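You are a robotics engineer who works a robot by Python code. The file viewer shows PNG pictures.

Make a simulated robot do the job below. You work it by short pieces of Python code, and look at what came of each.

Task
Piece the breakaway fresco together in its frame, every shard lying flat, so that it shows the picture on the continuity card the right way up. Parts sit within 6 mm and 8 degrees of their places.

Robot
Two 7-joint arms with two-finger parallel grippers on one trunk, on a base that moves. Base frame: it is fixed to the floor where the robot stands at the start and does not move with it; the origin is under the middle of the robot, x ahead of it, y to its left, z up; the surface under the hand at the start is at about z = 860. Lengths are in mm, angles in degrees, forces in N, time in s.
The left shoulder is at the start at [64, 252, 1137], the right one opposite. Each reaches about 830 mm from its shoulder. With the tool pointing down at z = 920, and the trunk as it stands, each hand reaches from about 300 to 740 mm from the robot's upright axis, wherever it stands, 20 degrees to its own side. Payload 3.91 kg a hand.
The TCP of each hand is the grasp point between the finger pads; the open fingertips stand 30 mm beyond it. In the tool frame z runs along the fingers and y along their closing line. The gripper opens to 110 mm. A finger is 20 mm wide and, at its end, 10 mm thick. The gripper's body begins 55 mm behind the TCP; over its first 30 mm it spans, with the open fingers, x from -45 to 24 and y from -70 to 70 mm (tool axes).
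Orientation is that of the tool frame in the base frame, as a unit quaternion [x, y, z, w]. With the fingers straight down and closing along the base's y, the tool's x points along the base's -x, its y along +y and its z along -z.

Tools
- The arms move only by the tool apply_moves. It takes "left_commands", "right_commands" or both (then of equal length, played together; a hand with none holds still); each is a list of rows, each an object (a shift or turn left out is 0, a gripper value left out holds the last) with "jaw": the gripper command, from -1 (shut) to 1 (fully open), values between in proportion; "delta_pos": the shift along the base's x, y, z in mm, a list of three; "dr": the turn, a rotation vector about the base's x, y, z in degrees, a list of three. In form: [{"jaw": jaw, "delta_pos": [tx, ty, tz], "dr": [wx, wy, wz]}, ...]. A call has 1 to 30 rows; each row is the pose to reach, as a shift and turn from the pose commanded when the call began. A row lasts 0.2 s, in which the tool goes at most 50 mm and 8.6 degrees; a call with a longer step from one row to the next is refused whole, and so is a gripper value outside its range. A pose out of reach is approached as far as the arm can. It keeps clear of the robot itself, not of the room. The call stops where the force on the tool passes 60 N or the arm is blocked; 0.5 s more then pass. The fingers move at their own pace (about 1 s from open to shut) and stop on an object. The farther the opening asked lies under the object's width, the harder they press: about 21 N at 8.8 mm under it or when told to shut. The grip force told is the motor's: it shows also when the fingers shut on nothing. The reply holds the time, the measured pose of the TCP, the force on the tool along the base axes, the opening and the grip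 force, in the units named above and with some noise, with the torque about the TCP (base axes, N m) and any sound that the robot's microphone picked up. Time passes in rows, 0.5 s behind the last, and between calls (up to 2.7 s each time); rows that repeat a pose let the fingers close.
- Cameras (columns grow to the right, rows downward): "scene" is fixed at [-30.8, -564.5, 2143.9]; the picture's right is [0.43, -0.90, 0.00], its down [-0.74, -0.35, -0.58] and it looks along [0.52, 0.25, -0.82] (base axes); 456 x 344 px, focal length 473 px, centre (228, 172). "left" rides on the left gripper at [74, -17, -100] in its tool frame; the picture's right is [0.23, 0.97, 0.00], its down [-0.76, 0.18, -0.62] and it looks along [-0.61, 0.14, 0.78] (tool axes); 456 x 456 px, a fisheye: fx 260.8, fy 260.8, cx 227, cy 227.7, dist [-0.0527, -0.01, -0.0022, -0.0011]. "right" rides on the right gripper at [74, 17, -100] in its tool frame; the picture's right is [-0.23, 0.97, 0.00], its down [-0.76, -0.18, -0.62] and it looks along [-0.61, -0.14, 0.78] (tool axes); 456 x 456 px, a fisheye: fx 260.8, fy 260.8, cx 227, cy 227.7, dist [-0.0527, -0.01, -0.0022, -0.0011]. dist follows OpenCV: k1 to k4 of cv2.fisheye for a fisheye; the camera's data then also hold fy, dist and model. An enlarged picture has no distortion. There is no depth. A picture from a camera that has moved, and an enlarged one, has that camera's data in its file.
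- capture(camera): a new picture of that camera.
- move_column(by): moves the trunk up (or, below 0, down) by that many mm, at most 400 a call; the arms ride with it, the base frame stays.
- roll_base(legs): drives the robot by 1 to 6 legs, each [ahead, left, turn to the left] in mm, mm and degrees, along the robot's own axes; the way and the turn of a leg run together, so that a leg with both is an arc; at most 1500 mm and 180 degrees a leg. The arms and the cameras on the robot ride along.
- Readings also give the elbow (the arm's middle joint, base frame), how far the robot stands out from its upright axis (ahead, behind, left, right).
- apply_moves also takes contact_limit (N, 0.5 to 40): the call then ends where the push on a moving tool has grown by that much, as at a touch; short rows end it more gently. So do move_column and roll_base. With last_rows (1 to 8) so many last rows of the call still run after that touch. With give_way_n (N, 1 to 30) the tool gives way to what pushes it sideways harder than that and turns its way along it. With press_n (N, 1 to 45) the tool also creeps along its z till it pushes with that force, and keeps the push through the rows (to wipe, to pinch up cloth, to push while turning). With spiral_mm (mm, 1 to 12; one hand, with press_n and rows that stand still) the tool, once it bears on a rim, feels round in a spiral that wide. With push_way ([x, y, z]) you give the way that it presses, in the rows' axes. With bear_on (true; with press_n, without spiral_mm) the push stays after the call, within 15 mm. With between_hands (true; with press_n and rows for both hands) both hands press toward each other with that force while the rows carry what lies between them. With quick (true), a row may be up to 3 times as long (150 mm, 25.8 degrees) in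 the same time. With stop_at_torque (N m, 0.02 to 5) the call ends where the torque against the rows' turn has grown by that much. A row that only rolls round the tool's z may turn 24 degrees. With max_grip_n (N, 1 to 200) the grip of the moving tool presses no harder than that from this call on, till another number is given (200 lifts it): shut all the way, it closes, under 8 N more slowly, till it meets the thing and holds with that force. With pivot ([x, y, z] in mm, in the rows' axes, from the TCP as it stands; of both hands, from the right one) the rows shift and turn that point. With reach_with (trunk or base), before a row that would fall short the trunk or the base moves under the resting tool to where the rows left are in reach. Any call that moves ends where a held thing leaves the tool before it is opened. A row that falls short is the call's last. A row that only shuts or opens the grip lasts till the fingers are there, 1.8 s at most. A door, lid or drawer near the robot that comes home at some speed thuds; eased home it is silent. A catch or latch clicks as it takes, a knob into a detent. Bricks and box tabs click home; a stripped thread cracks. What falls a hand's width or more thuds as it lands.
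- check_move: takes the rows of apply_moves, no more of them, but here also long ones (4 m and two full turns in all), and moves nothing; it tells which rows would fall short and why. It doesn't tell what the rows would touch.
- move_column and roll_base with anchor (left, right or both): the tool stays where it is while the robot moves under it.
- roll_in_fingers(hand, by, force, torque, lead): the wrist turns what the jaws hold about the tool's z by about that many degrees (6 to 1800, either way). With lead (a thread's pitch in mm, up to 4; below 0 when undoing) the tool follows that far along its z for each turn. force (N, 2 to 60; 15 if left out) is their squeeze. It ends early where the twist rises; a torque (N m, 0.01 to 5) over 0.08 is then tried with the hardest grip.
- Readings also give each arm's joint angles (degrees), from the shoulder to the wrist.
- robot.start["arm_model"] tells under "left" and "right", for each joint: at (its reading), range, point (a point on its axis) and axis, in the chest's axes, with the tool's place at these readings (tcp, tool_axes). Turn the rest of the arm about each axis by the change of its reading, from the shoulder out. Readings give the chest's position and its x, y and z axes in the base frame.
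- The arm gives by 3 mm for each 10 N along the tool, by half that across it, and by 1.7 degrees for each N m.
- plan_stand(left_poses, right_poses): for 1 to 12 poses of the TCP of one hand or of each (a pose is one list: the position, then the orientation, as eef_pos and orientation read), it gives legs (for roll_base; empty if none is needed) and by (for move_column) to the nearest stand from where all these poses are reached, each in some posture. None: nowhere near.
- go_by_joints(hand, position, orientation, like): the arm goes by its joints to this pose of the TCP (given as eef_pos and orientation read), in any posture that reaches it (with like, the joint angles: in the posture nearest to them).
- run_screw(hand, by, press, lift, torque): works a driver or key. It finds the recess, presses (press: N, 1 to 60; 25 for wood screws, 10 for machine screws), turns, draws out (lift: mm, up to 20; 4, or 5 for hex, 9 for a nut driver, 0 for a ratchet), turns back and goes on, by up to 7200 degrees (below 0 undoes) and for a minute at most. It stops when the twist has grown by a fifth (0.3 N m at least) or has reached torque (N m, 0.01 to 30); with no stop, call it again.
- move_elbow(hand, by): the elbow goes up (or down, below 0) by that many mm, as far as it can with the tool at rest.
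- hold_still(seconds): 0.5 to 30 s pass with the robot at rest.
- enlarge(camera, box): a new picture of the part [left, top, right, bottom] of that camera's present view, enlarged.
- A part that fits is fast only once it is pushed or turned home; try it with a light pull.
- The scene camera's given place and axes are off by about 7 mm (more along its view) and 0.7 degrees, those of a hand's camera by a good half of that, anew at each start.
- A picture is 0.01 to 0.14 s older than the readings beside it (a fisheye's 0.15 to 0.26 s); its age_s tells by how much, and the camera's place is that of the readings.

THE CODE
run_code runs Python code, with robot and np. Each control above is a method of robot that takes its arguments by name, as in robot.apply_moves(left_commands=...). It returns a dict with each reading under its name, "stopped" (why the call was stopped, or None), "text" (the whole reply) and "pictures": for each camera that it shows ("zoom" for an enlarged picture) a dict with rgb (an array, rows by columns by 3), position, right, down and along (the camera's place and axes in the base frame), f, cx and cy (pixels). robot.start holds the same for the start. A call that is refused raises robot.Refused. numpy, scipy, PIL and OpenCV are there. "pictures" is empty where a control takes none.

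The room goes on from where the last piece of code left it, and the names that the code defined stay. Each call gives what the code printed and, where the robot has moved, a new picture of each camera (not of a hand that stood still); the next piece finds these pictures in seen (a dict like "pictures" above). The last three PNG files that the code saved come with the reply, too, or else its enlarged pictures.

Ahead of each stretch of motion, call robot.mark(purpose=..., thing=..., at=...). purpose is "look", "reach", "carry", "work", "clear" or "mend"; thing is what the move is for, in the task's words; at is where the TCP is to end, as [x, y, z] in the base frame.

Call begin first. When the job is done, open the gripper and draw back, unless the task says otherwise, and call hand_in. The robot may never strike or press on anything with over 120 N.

Request:
begin()

```text
The code runs in /workdir/runs/start0.
t: 0.0
left_eef_pos: [431.7, -28.6, 1113.1]
left_orientation: [0.0, 1.0, 0.0, 0.0]
left_wrist_force: [-0.2, 0.7, 0.3]
left_moment: [0.0, -0.01, 0.04]
left_width: 110.1
left_finger_force: 0.0
left_joint angles: [126.0, 6.2, -71.9, 91.1, 100.1, -108.6, 88.1]
left_elbow: [392.8, 261.3, 1197.8]
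right_eef_pos: [387.8, -414.2, 1133.5]
right_orientation: [0.0, 1.0, 0.0, 0.001]
right_wrist_force: [-0.5, 0.6, 0.4]
right_moment: [0.03, -0.01, 0.02]
right_width: 109.6
right_finger_force: 0.1
right_joint angles: [18.6, 114.9, 25.7, 112.1, 119.0, -94.8, 30.8]
right_elbow: [111.7, -546.7, 1284.9]
trunk travel left (down, up): [-400.0, 114.0]
robot x, y, heading: [2.2, -4.6, 0.0]
stands out: [484.0, 291.0, 323.0, 627.0]
chest position: [45.2, -0.9, 1145.0]
chest axes: [[0.8926, 0.0, -0.4508], [0.0, 1.0, 0.0], [0.4508, 0.0, 0.8926]]
at 0 s; pictures: scene, right, left
```

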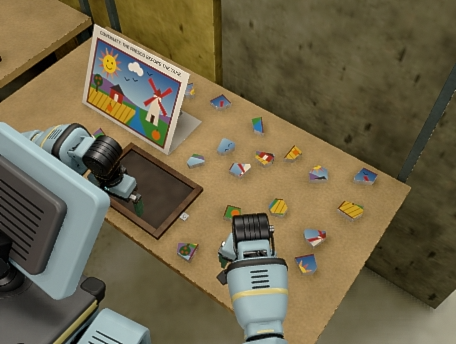

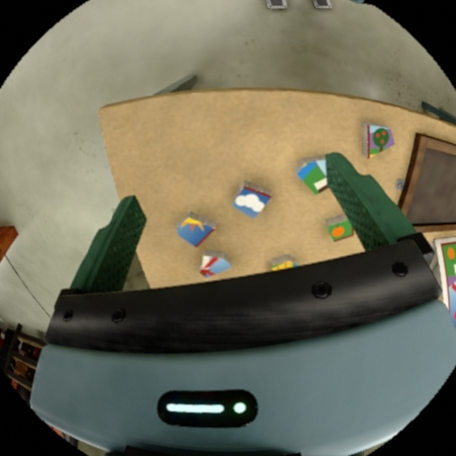

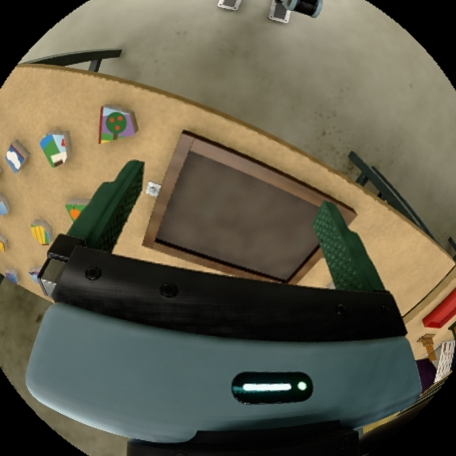

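```python
import numpy as np, cv2, os
from PIL import Image
print(robot.start.keys())
for k,v in robot.start['pictures'].items():
    print(k,{a:(b if a!='rgb' else b.shape) for a,b in v.items()})
print(robot.start['arm_model'])
r=robot.enlarge(camera='scene',box=[75,15,205,165])
print(r['text'])
z=r['pictures']['zoom']
print({a:(b if a!='rgb' else b.shape) for a,b in z.items()})
Image.fromarray(z['rgb']).save('card.png')
print(os.getcwd())
```

```text
dict_keys(['stopped', 'text', 't', 'left_eef_pos', 'left_orientation', 'left_wrist_force', 'left_moment', 'left_width', 'left_finger_force', 'left_joint angles', 'left_elbow', 'right_eef_pos', 'right_orientation', 'right_wrist_force', 'right_moment', 'right_width', 'right_finger_force', 'right_joint angles', 'right_elbow', 'trunk travel left (down, up)', 'robot x, y, heading', 'stands out', 'chest position', 'chest axes', 'pictures', 'arm_model'])
scene {'position': array([ -30.8, -564.5, 2143.9]), 'right': array([ 0.4327, -0.9015,  0.    ]), 'down': array([-0.7359, -0.3532, -0.5777]), 'along': array([ 0.5208,  0.25  , -0.8163]), 'f': 472.6, 'cx': 228.0, 'cy': 172.0, 'age_s': 0.062, 'rgb': (344, 456, 3)}
right {'position': array([ 311.7, -398.8, 1234.1]), 'right': array([ 2.282e-01,  9.736e-01, -6.000e-04]), 'down': array([ 0.7619, -0.1782,  0.6227]), 'along': array([ 0.6061, -0.1425, -0.7825]), 'f': 260.8, 'cx': 227.0, 'cy': 227.7, 'fy': 260.8, 'dist': array([-0.0527, -0.01  , -0.0022, -0.0011]), 'model': 'fisheye', 'age_s': 0.24, 'rgb': (456, 456, 3)}
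left {'position': array([ 357.4,  -46.9, 1213.4]), 'right': array([-2.285e-01,  9.736e-01, -4.000e-04]), 'down': array([0.7613, 0.1789, 0.6232]), 'along': array([ 0.6068,  0.1421, -0.782 ]), 'f': 260.8, 'cx': 227.0, 'cy': 227.7, 'fy': 260.8, 'dist': array([-0.0527, -0.01  , -0.0022, -0.0011]), 'model': 'fisheye', 'age_s': 0.212, 'rgb': (456, 456, 3)}
{'left': {'at': [126.0, 6.22, -71.93, 91.13, 100.07, -108.62, 88.1], 'range': [[-66.0, 170.0], [-23.0, 147.0], [-147.0, 147.0], [2.0, 144.0], [-164.0, 164.0], [-115.0, 115.0], [-172.0, 172.0]], 'point': [[20.0, 182.0, 0.0], [20.0, 252.0, 0.0], [100.3, 262.8, 58.3], [284.7, 259.7, 203.8], [297.4, 169.3, 251.0], [273.4, -28.6, 313.6], [298.2, -28.6, 264.5]], 'axis': [[0.0, -1.0, 0.0], [-0.5878, 0.0, 0.809], [-0.8042, -0.1083, -0.5844], [0.586, -0.3084, -0.7493], [0.115, 0.947, -0.2998], [-0.8922, -0.0343, -0.4504], [-0.4507, 0.0002, 0.8927]], 'slides': [False, False, False, False, False, False, False], 'tcp': [359.0, -28.6, 144.0], 'tool_axes': [[-0.8927, -0.0011, -0.4507], [-0.0008, 1.0, -0.0007], [0.4507, -0.0002, -0.8927]]}, 'right': {'at': [18.57, 114.91, 25.69, 112.13, 119.02, -94.78, 30.84], 'range': [[-66.0, 170.0], [-23.0, 147.0], [-147.0, 147.0], [2.0, 144.0], [-164.0, 164.0], [-115.0, 115.0], [-172.0, 172.0]], 'point': [[20.0, -182.0, 0.0], [20.0, -252.0, 0.0], [6.6, -342.6, 39.9], [-2.8, -548.4, 152.7], [73.1, -521.3, 216.5], [224.7, -414.6, 312.7], [249.6, -414.6, 263.7]], 'axis': [[0.0, -1.0, 0.0], [-0.9479, 0.0, -0.3185], [-0.1341, -0.907, 0.3992], [-0.6712, 0.3796, 0.6367], [0.7259, 0.5108, 0.4607], [0.4571, -0.8587, 0.2319], [0.4517, -0.0005, -0.8922]], 'slides': [False, False, False, False, False, False, False], 'tcp': [310.5, -414.7, 143.2], 'tool_axes': [[-0.8922, 0.0002, -0.4517], [0.0004, 1.0, -0.0004], [0.4517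, -0.0005, -0.8922]]}}
2.29 times; it has an f, cx and cy of its own
{'position': array([ -30.8, -564.5, 2143.9]), 'right': array([ 0.4327, -0.9015,  0.    ]), 'down': array([-0.7359, -0.3532, -0.5777]), 'along': array([ 0.5208,  0.25  , -0.8163]), 'f': 1083.8, 'cx': 429.8, 'cy': 360.1, 'age_s': 0.062, 'rgb': (344, 456, 3)}
/workdir/runs/start0
at 0 s; pictures: card.png
```

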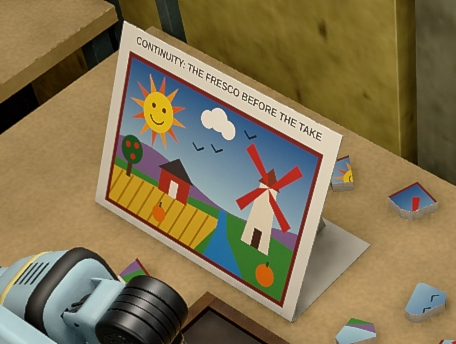

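```python
import pickle, time
def mosaic(x0=0,y0=0,x1=456,y1=344,S=6):
    W,H=456,344
    tw,th=W/S,H/S
    out=np.zeros((int(H*S),int(W*S),3),np.float32); wt=np.zeros(out.shape[:2],np.float32)
    base=robot.start['pictures']['scene']
    xs=list(np.arange(x0,x1-tw,tw-4))+[x1-tw]; ys=list(np.arange(y0,y1-th,th-4))+[y1-th]
    for y in ys:
        for x in xs:
            z=robot.enlarge(camera='scene',box=[float(x),float(y),float(x+tw),float(y+th)])['pictures']['zoom']
            s=base['f']*S/z['f']
            # mosaic pixel U = (u-cx)*s + 228*S
            M=np.array([[s,0,228*S-z['cx']*s],[0,s,172*S-z['cy']*s]])
            im=cv2.warpAffine(z['rgb'].astype(np.float32),M,out.shape[1::-1],flags=cv2.INTER_CUBIC)
            m=np.zeros(z['rgb'].shape[:2],np.float32); m[3:-3,3:-3]=1
            m=cv2.warpAffine(m,M,out.shape[1::-1])
            out+=im*m[...,None]; wt+=m
    out=np.clip(out/np.maximum(wt,1e-6)[...,None],0,255).astype(np.uint8)
    cam=dict(base); cam.update(rgb=out,f=base['f']*S,cx=228*S,cy=172*S)
    return cam
t0=time.time()
M0=mosaic()
print(time.time()-t0)
Image.fromarray(M0['rgb']).save('m0.png')
```

```text
44.33954620361328
at 0 s; pictures: none, as the robot has not moved
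```

```python
def proj(cam,P):
    P=np.asarray(P,float); d=P-cam['position']
    x=d@cam['right']; y=d@cam['down']; z=d@cam['along']
    if cam.get('model')=='fisheye':
        r=np.hypot(x,y); th=np.arctan2(r,z); k=cam['dist']
        td=th*(1+k[0]*th**2+k[1]*th**4+k[2]*th**6+k[3]*th**8)
        s=td/np.maximum(r,1e-9)
        return np.stack([cam['cx']+cam['f']*x*s, cam['cy']+cam['f']*y*s],-1)
    return np.stack([cam['cx']+cam['f']*x/z, cam['cy']+cam['f']*y/z],-1)
def ray(cam,uv):
    uv=np.asarray(uv,float)
    a=(uv[...,0]-cam['cx'])/cam['f']; b=(uv[...,1]-cam['cy'])/cam['f']
    if cam.get('model')=='fisheye':
        td=np.hypot(a,b); th=td.copy(); k=cam['dist']
        for _ in range(20):
            th=td/(1+k[0]*th**2+k[1]*th**4+k[2]*th**6+k[3]*th**8)
        s=np.sin(th)/np.maximum(td,1e-9); x=a*s;y=b*s;z=np.cos(th)
    else: x,y,z=a,b,np.ones_like(a)
    return x[...,None]*cam['right']+y[...,None]*cam['down']+z[...,None]*cam['along']
def back(cam,uv,z):
    d=ray(cam,uv); t=(z-cam['position'][2])/d[...,2]
    return cam['position']+d*t[...,None]
def topview(cam,xr,yr,z,s=2.0):
    # image up = +x, image right = -y
    xs=xr[1]-np.arange(int((xr[1]-xr[0])*s))/s; ys=yr[1]-np.arange(int((yr[1]-yr[0])*s))/s
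    X,Y=np.meshgrid(xs,ys,indexing='ij')
    uv=proj(cam,np.stack([X,Y,np.full_like(X,z)],-1)).astype(np.float32)
    return cv2.remap(cam['rgb'],uv[...,0],uv[...,1],cv2.INTER_CUBIC)
def grid(im,xr,yr,s,step=50):
    im=im.copy()
    for x in np.arange(np.ceil(xr[0]/step)*step,xr[1],step):
        v=int(round((xr[1]-x)*s)); cv2.line(im,(0,v),(12,v),(255,255,255),1); cv2.putText(im,str(int(x)),(14,v+4),0,0.4,(255,255,255),1)
    for y in np.arange(np.ceil(yr[0]/step)*step,yr[1],step):
        u=int(round((yr[1]-y)*s)); cv2.line(im,(u,0),(u,12),(255,255,255),1); cv2.putText(im,str(int(y)),(u-12,24),0,0.4,(255,255,255),1)
    return im
xr=(250,950);yr=(-750,350)
Image.fromarray(grid(topview(M0,xr,yr,875,1.5),xr,yr,1.5)).save('top0.png')
Image.fromarray(M0['rgb'][400:1800,900:2500]).save('m0c.png')
```

```text
at 0 s; pictures: top0.png, m0c.png
```

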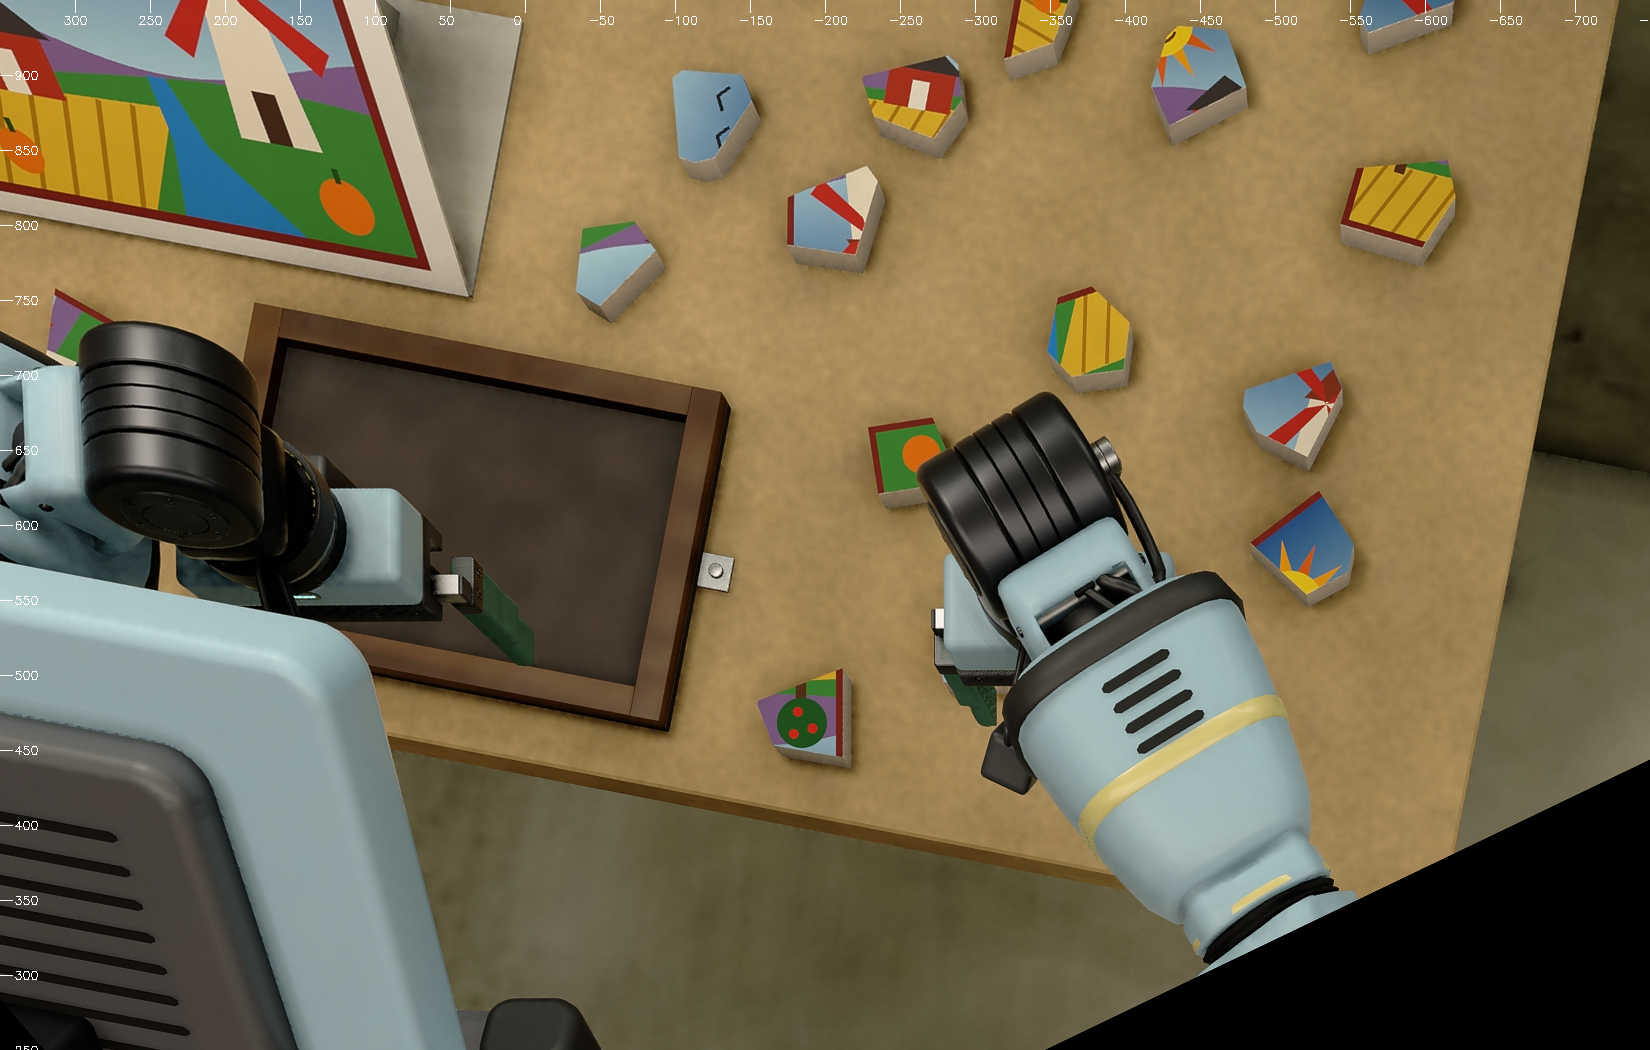

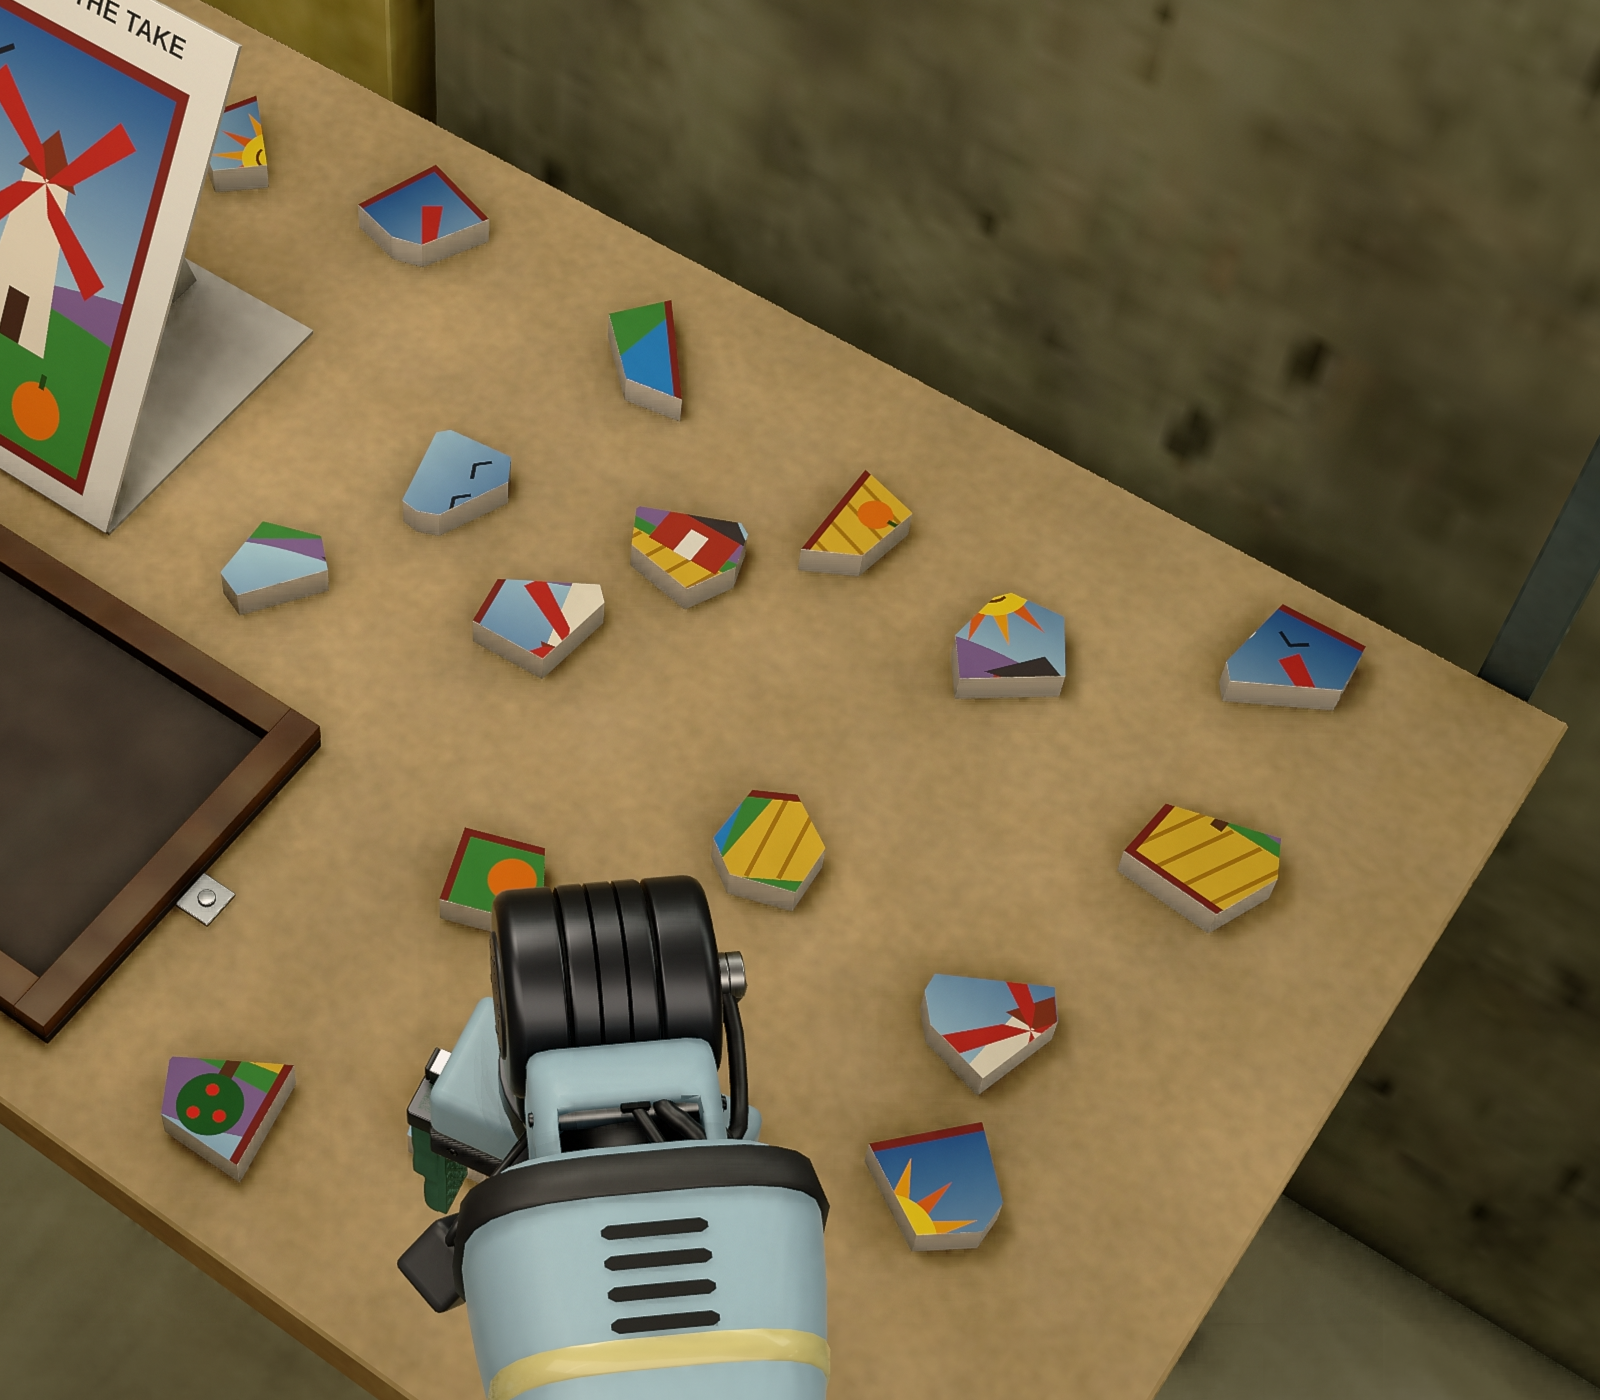

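```python
xr=(300,1250);yr=(-800,900)
Image.fromarray(grid(topview(M0,xr,yr,880,1.0),xr,yr,1.0)).save('top0.png')
Image.fromarray(M0['rgb'][0:1300,0:1400]).save('m0c.png')
```

```text
at 0 s; pictures: top0.png, m0c.png
```

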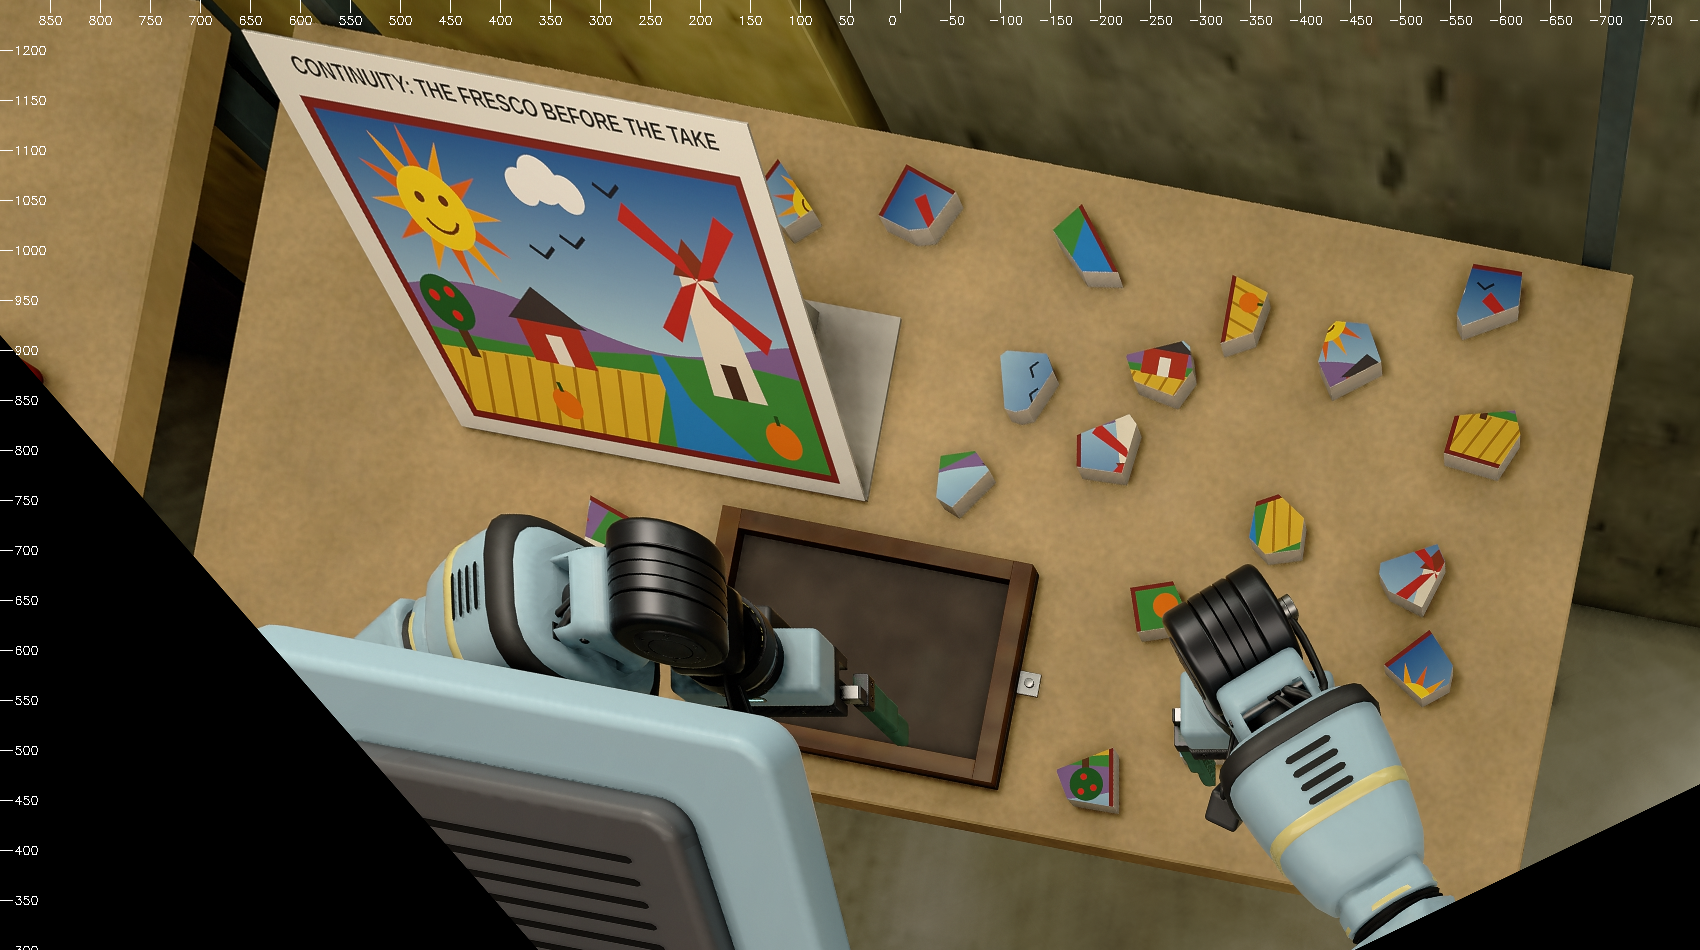

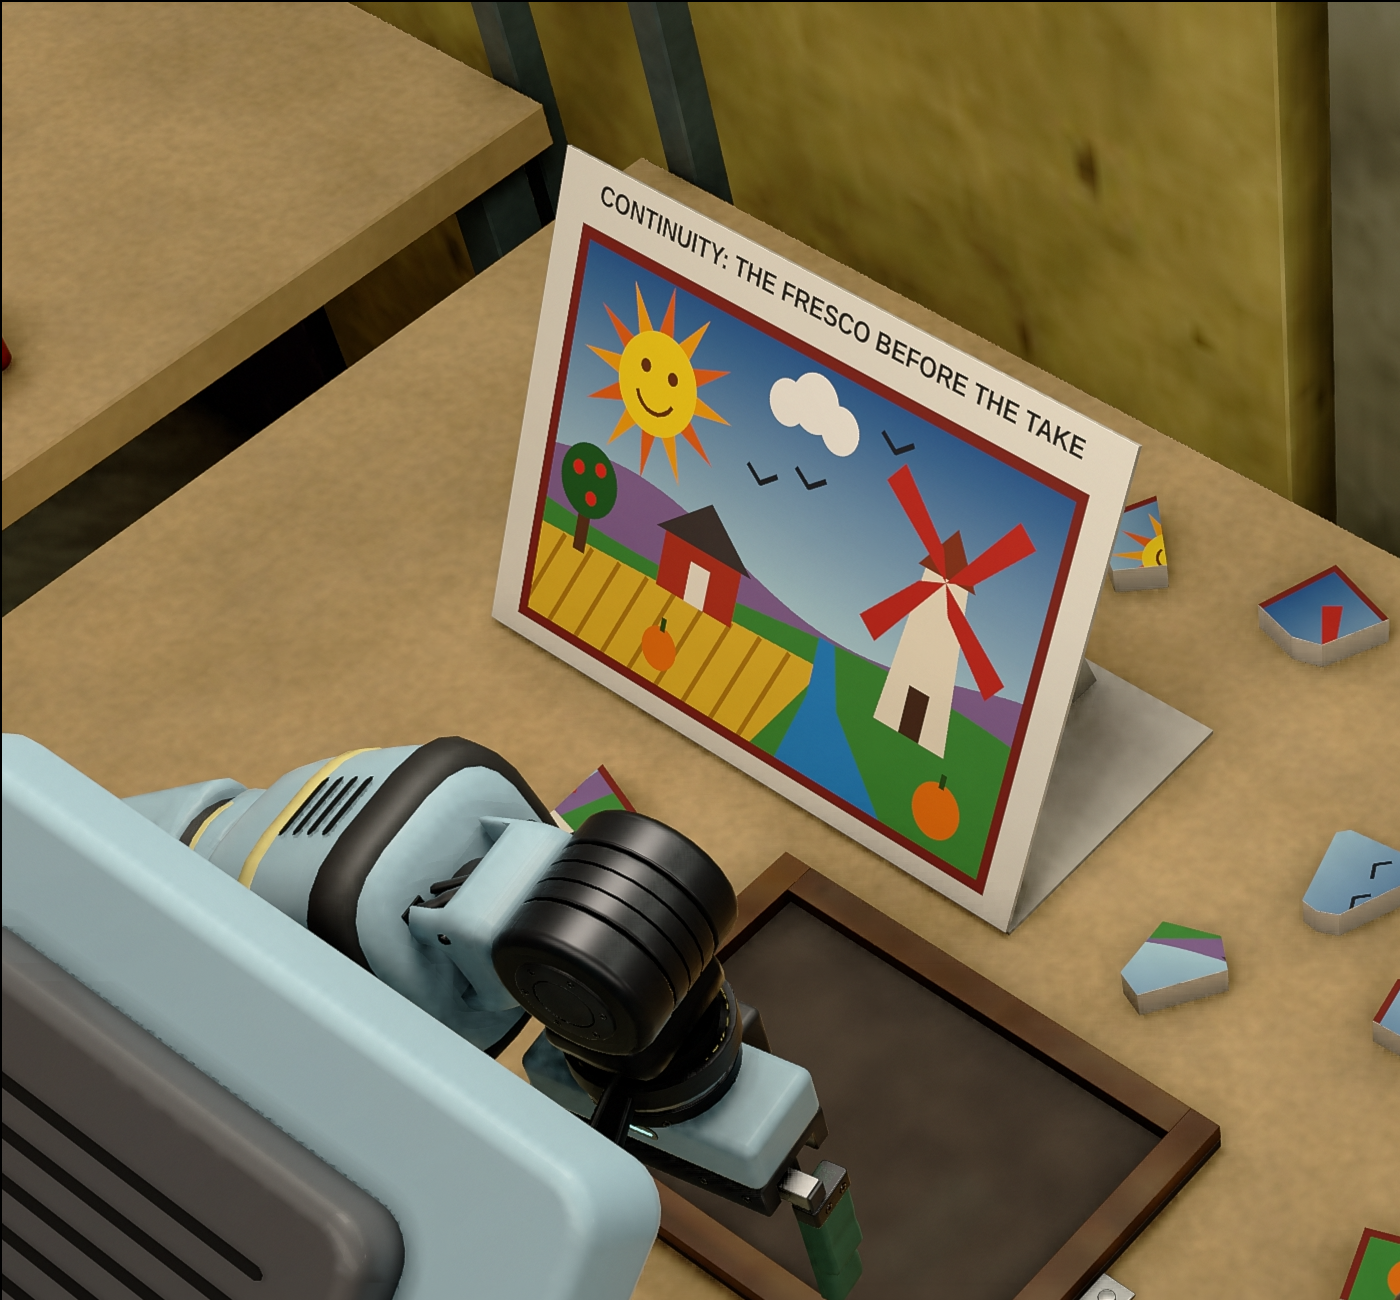

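```python
src=np.float32([[584,223],[1090,495],[982,895],[518,611]])
def rect(W,H,pad=0):
    dst=np.float32([[pad,pad],[W+pad,pad],[W+pad,H+pad],[pad,H+pad]])
    return cv2.warpPerspective(M0['rgb'],cv2.getPerspectiveTransform(src,dst),(W+2*pad,H+2*pad),flags=cv2.INTER_CUBIC)
Image.fromarray(rect(1080,800,30)).save('card.png')
zl=robot.enlarge(camera='left',box=[130,110,370,300])['pictures']['zoom']
zr=robot.enlarge(camera='right',box=[165,120,395,290])['pictures']['zoom']
for z in (zl,zr): print({a:(b if a!='rgb' else b.shape) for a,b in z.items()})
Image.fromarray(zl['rgb']).resize((912,912),Image.BICUBIC).save('zl.png');Image.fromarray(zr['rgb']).resize((912,912),Image.BICUBIC).save('zr.png')
```

```text
{'position': array([ 357.4,  -46.9, 1213.4]), 'right': array([-2.285e-01,  9.736e-01, -4.000e-04]), 'down': array([0.7613, 0.1789, 0.6232]), 'along': array([ 0.6068,  0.1421, -0.782 ]), 'f': 404.3, 'cx': 174.5, 'cy': 277.3, 'age_s': 0.212, 'rgb': (456, 456, 3)}
{'position': array([ 311.7, -398.8, 1234.1]), 'right': array([ 2.282e-01,  9.736e-01, -6.000e-04]), 'down': array([ 0.7619, -0.1782,  0.6227]), 'along': array([ 0.6061, -0.1425, -0.7825]), 'f': 406.7, 'cx': 106.2, 'cy': 279.3, 'age_s': 0.24, 'rgb': (456, 456, 3)}
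at 0 s; pictures: card.png, zl.png, zr.png
```

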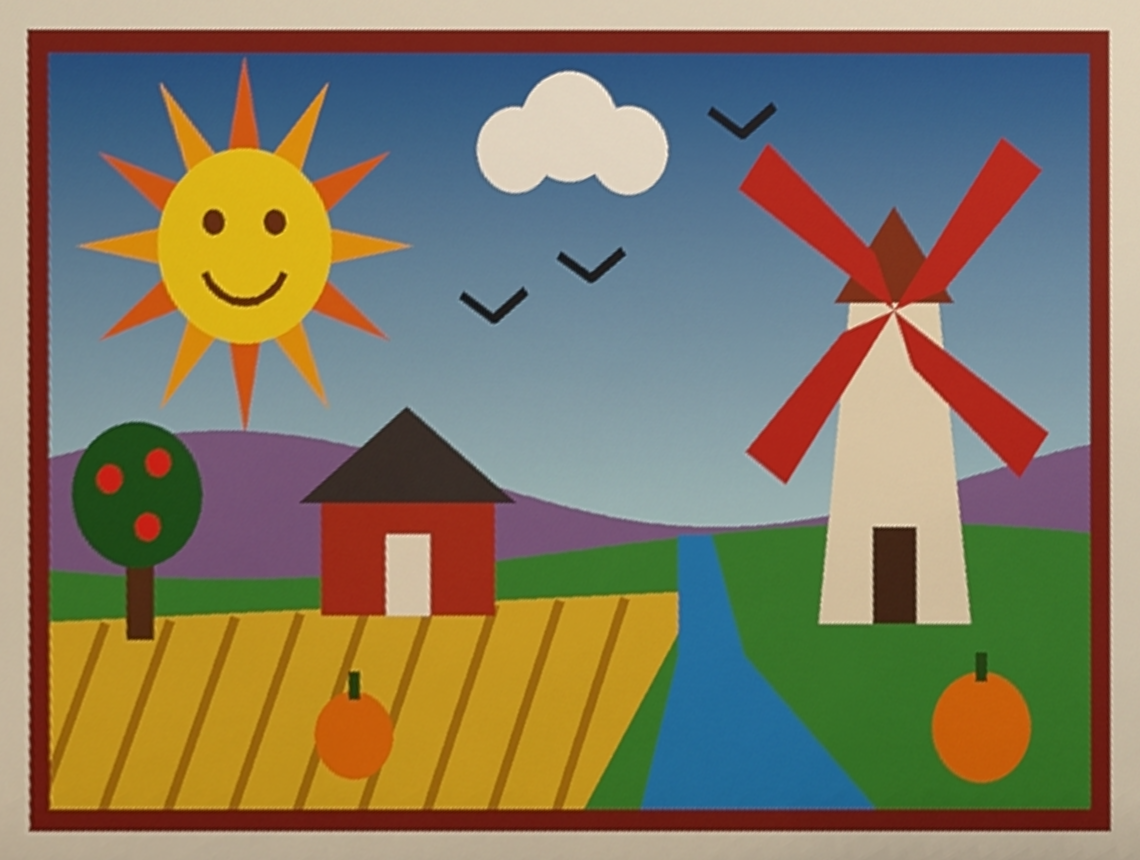

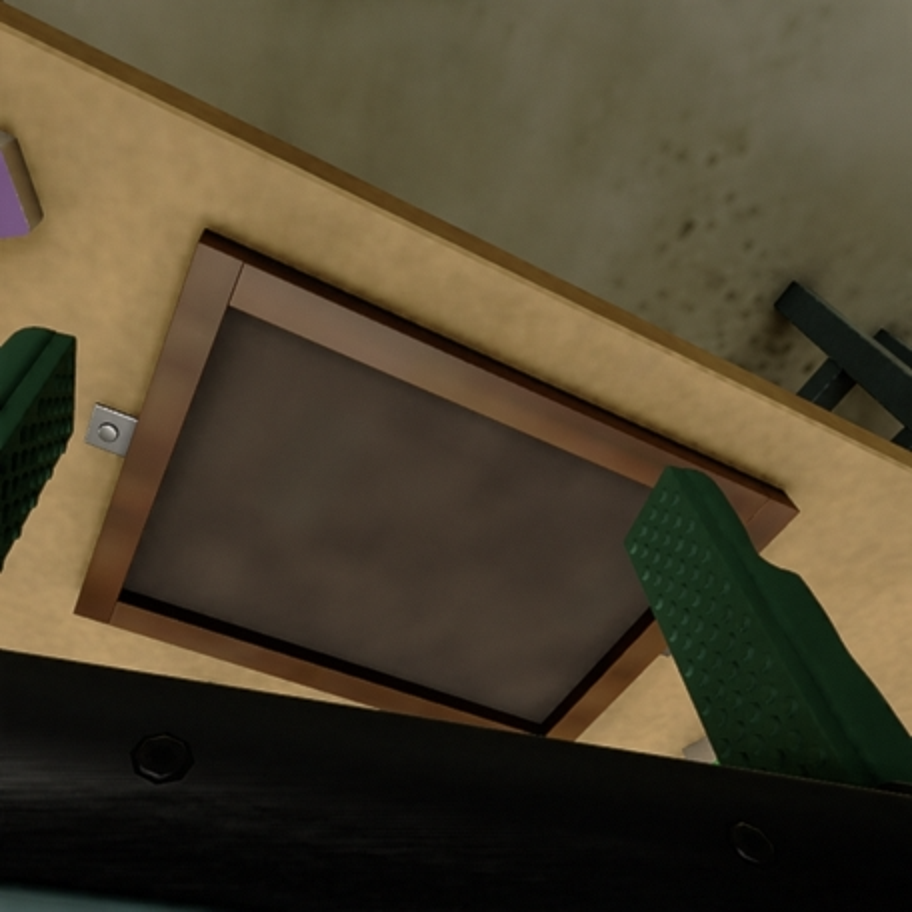

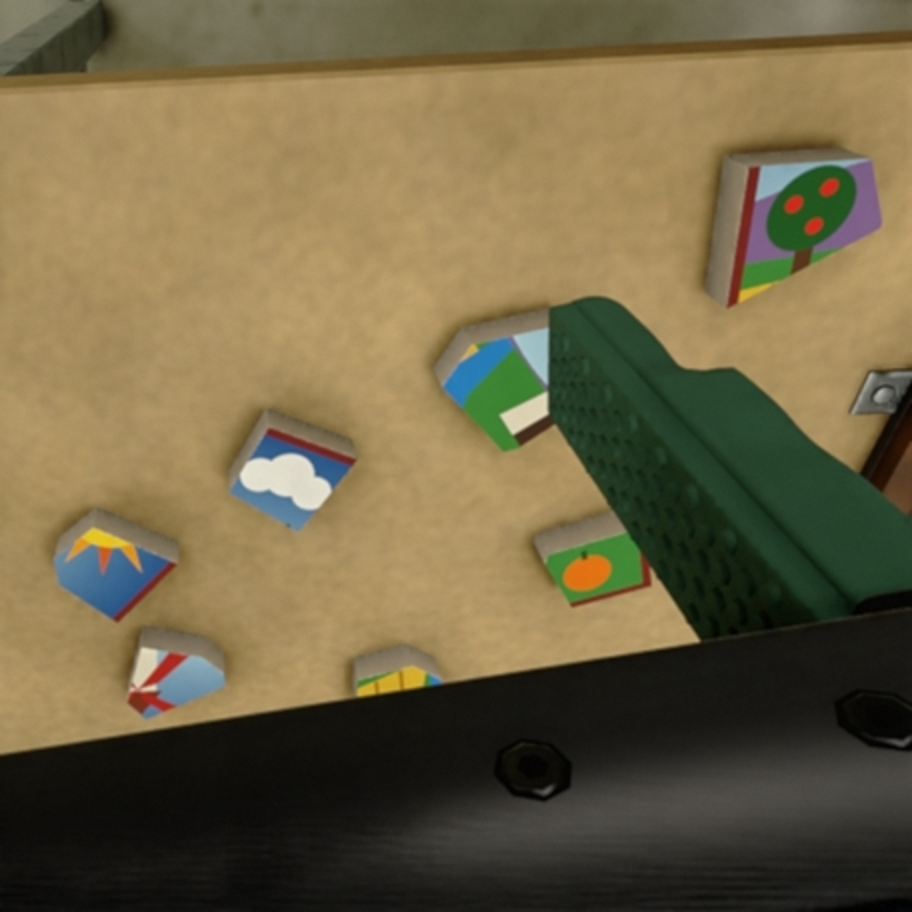

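```python
def hmosaic(name,box,S=5,tile=76):
    x0,y0,x1,y1=box
    def rng(a,b):
        if b-a<=tile: return [ (a+b-tile)/2 ]
        n=int(np.ceil((b-a-tile)/(tile-8)))+1
        return list(np.linspace(a,b-tile,n))
    tiles=[]
    for y in rng(y0,y1):
        for x in rng(x0,x1):
            x=min(max(x,0),456-tile); y=min(max(y,0),456-tile)
            tiles.append(robot.enlarge(camera=name,box=[float(x),float(y),float(x+tile),float(y+tile)])['pictures']['zoom'])
    z=tiles[0]
    cam=dict(position=z['position'],right=z['right'],down=z['down'],along=z['along'],model='fisheye',dist=np.array([-0.0527,-0.01,-0.0022,-0.0011]),f=260.8*S,cx=(227-x0)*S,cy=(227.7-y0)*S)
    U,V=np.meshgrid(np.arange(int((x1-x0)*S)),np.arange(int((y1-y0)*S)))
    d=ray(cam,np.stack([U,V],-1))
    out=np.zeros(U.shape+(3,),np.float32); wt=np.zeros(U.shape,np.float32)
    for z in tiles:
        uv=proj(z,z['position']+d).astype(np.float32)
        h,w=z['rgb'].shape[:2]
        m=np.clip(np.minimum(np.minimum(uv[...,0]-2,w-3-uv[...,0]),np.minimum(uv[...,1]-2,h-3-uv[...,1])),0,20)*((d@z['along'])>0.05)
        out+=cv2.remap(z['rgb'],uv[...,0],uv[...,1],cv2.INTER_CUBIC)*m[...,None]; wt+=m
    cam['rgb']=np.clip(out/np.maximum(wt,1e-6)[...,None],0,255).astype(np.uint8)
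    cam['ntiles']=len(tiles)
    return cam
t0=time.time()
L0=hmosaic('left',[0,90,400,310],S=4)
R0=hmosaic('right',[160,110,456,290],S=5)
print(time.time()-t0,L0['ntiles'],R0['ntiles'])
Image.fromarray(L0['rgb']).save('L0.png');Image.fromarray(R0['rgb']).save('R0.png')
```

```text
47.86704206466675 24 15
at 0 s; pictures: L0.png, R0.png
```

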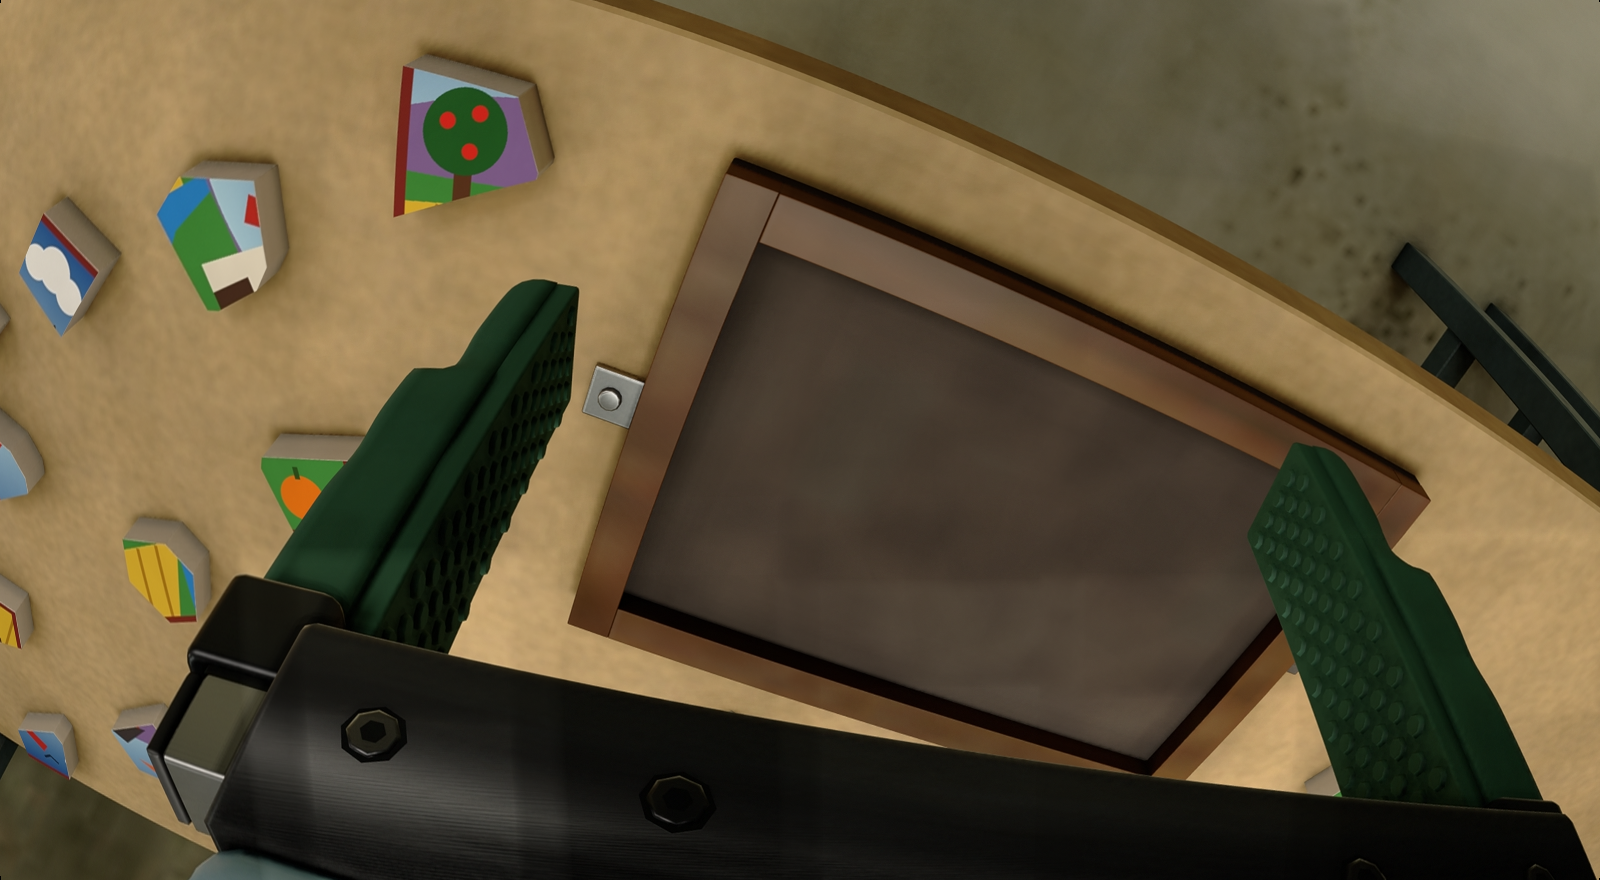

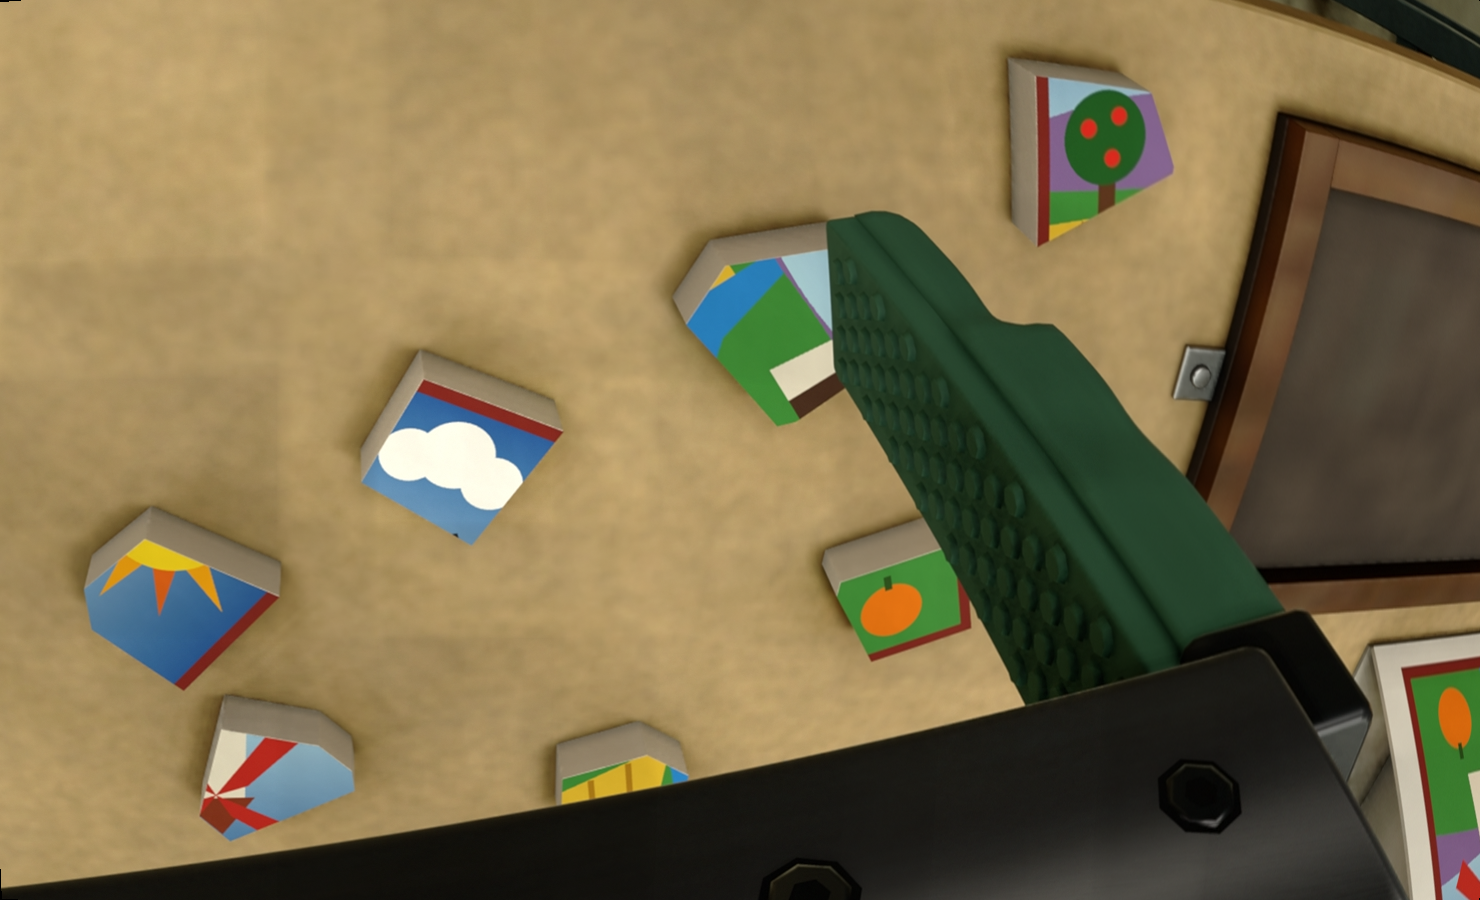

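```python
def tri(obs):
    A=np.zeros((3,3));b=np.zeros(3)
    for c,uv in obs:
        d=ray(c,np.array(uv,float)); d/=np.linalg.norm(d); Q=np.eye(3)-np.outer(d,d); A+=Q; b+=Q@c['position']
    P=np.linalg.solve(A,b)
    return P,[np.round(proj(c,P)-uv,1).tolist() for c,uv in obs]
for nm,o in dict(t1=[(L0,(394,217)),(R0,(1038,246)),(M0,(1193,1466))],t2=[(L0,(404,66)),(R0,(1037,76)),(M0,(1138,1563))],
   t3=[(L0,(538,178)),(R0,(1173,172)),(M0,(1071,1457))],
   b2=[(R0,(1009,58)),(M0,(1140,1583))],
   fr=[(L0,(727,173)),(R0,(1304,123)),(M0,(944,1418))],fi=[(L0,(760,241)),(R0,(1331,187)),(M0,(940,1376))],
   frb=[(L0,(735,158)),(R0,(1279,112)),(M0,(947,1443))],
   bolt=[(L0,(609,399)),(R0,(1201,376)),(M0,(1107,1297))]).items():
    print(nm,np.round(tri(o)[0],1),tri(o)[1], 'hand only',np.round(tri(o[:2])[0],1))
Image.fromarray(M0['rgb'][1000:1650,750:1300]).resize((1100,1300),Image.BICUBIC).save('a.png')
Image.fromarray(np.clip(M0['rgb'][820:1000,680:900].astype(float)*2.2,0,255).astype(np.uint8)).resize((1100,900),Image.BICUBIC).save('b.png')
```

```text
t1 [ 504.6 -207.8  875.8] [[-0.1, -9.9], [-7.6, 9.7], [-6.7, -4.4]] hand only [ 503.9 -205.6  878.2]
t2 [ 445.5 -207.6  874.9] [[-0.6, -8.7], [-7.9, 13.9], [-8.7, -1.3]] hand only [ 444.3 -205.2  877. ]
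t3 [ 482.2 -150.5  876.4] [[-1.6, -11.3], [-7.4, 10.9], [-8.2, -4.2]] hand only [ 481.4 -148.1  878.6]
b2 [ 430.8 -222.   889.7] [[1.6, 5.0], [-1.1, 3.3]] hand only [ 430.8 -222.   889.7]
fr [469.2 -83.9 877.9] [[-2.7, -13.1], [-3.7, 20.6], [-11.1, 2.4]] hand only [467.2 -81.5 878.4]
fi [491.2 -69.1 879.9] [[-4.8, -13.2], [-5.9, 11.8], [-10.5, -4.1]] hand only [490.5 -66.1 881.3]
frb [468.7 -84.2 859.7] [[-3.2, -14.0], [-6.1, 12.0], [-9.4, -4.8]] hand only [468.3 -81.5 861.4]
bolt [ 575.6 -118.3  864.6] [[-2.6, -10.1], [-6.2, 8.9], [-8.4, -4.5]] hand only [ 574.7 -115.9  866.7]
at 0 s; pictures: a.png, b.png
```

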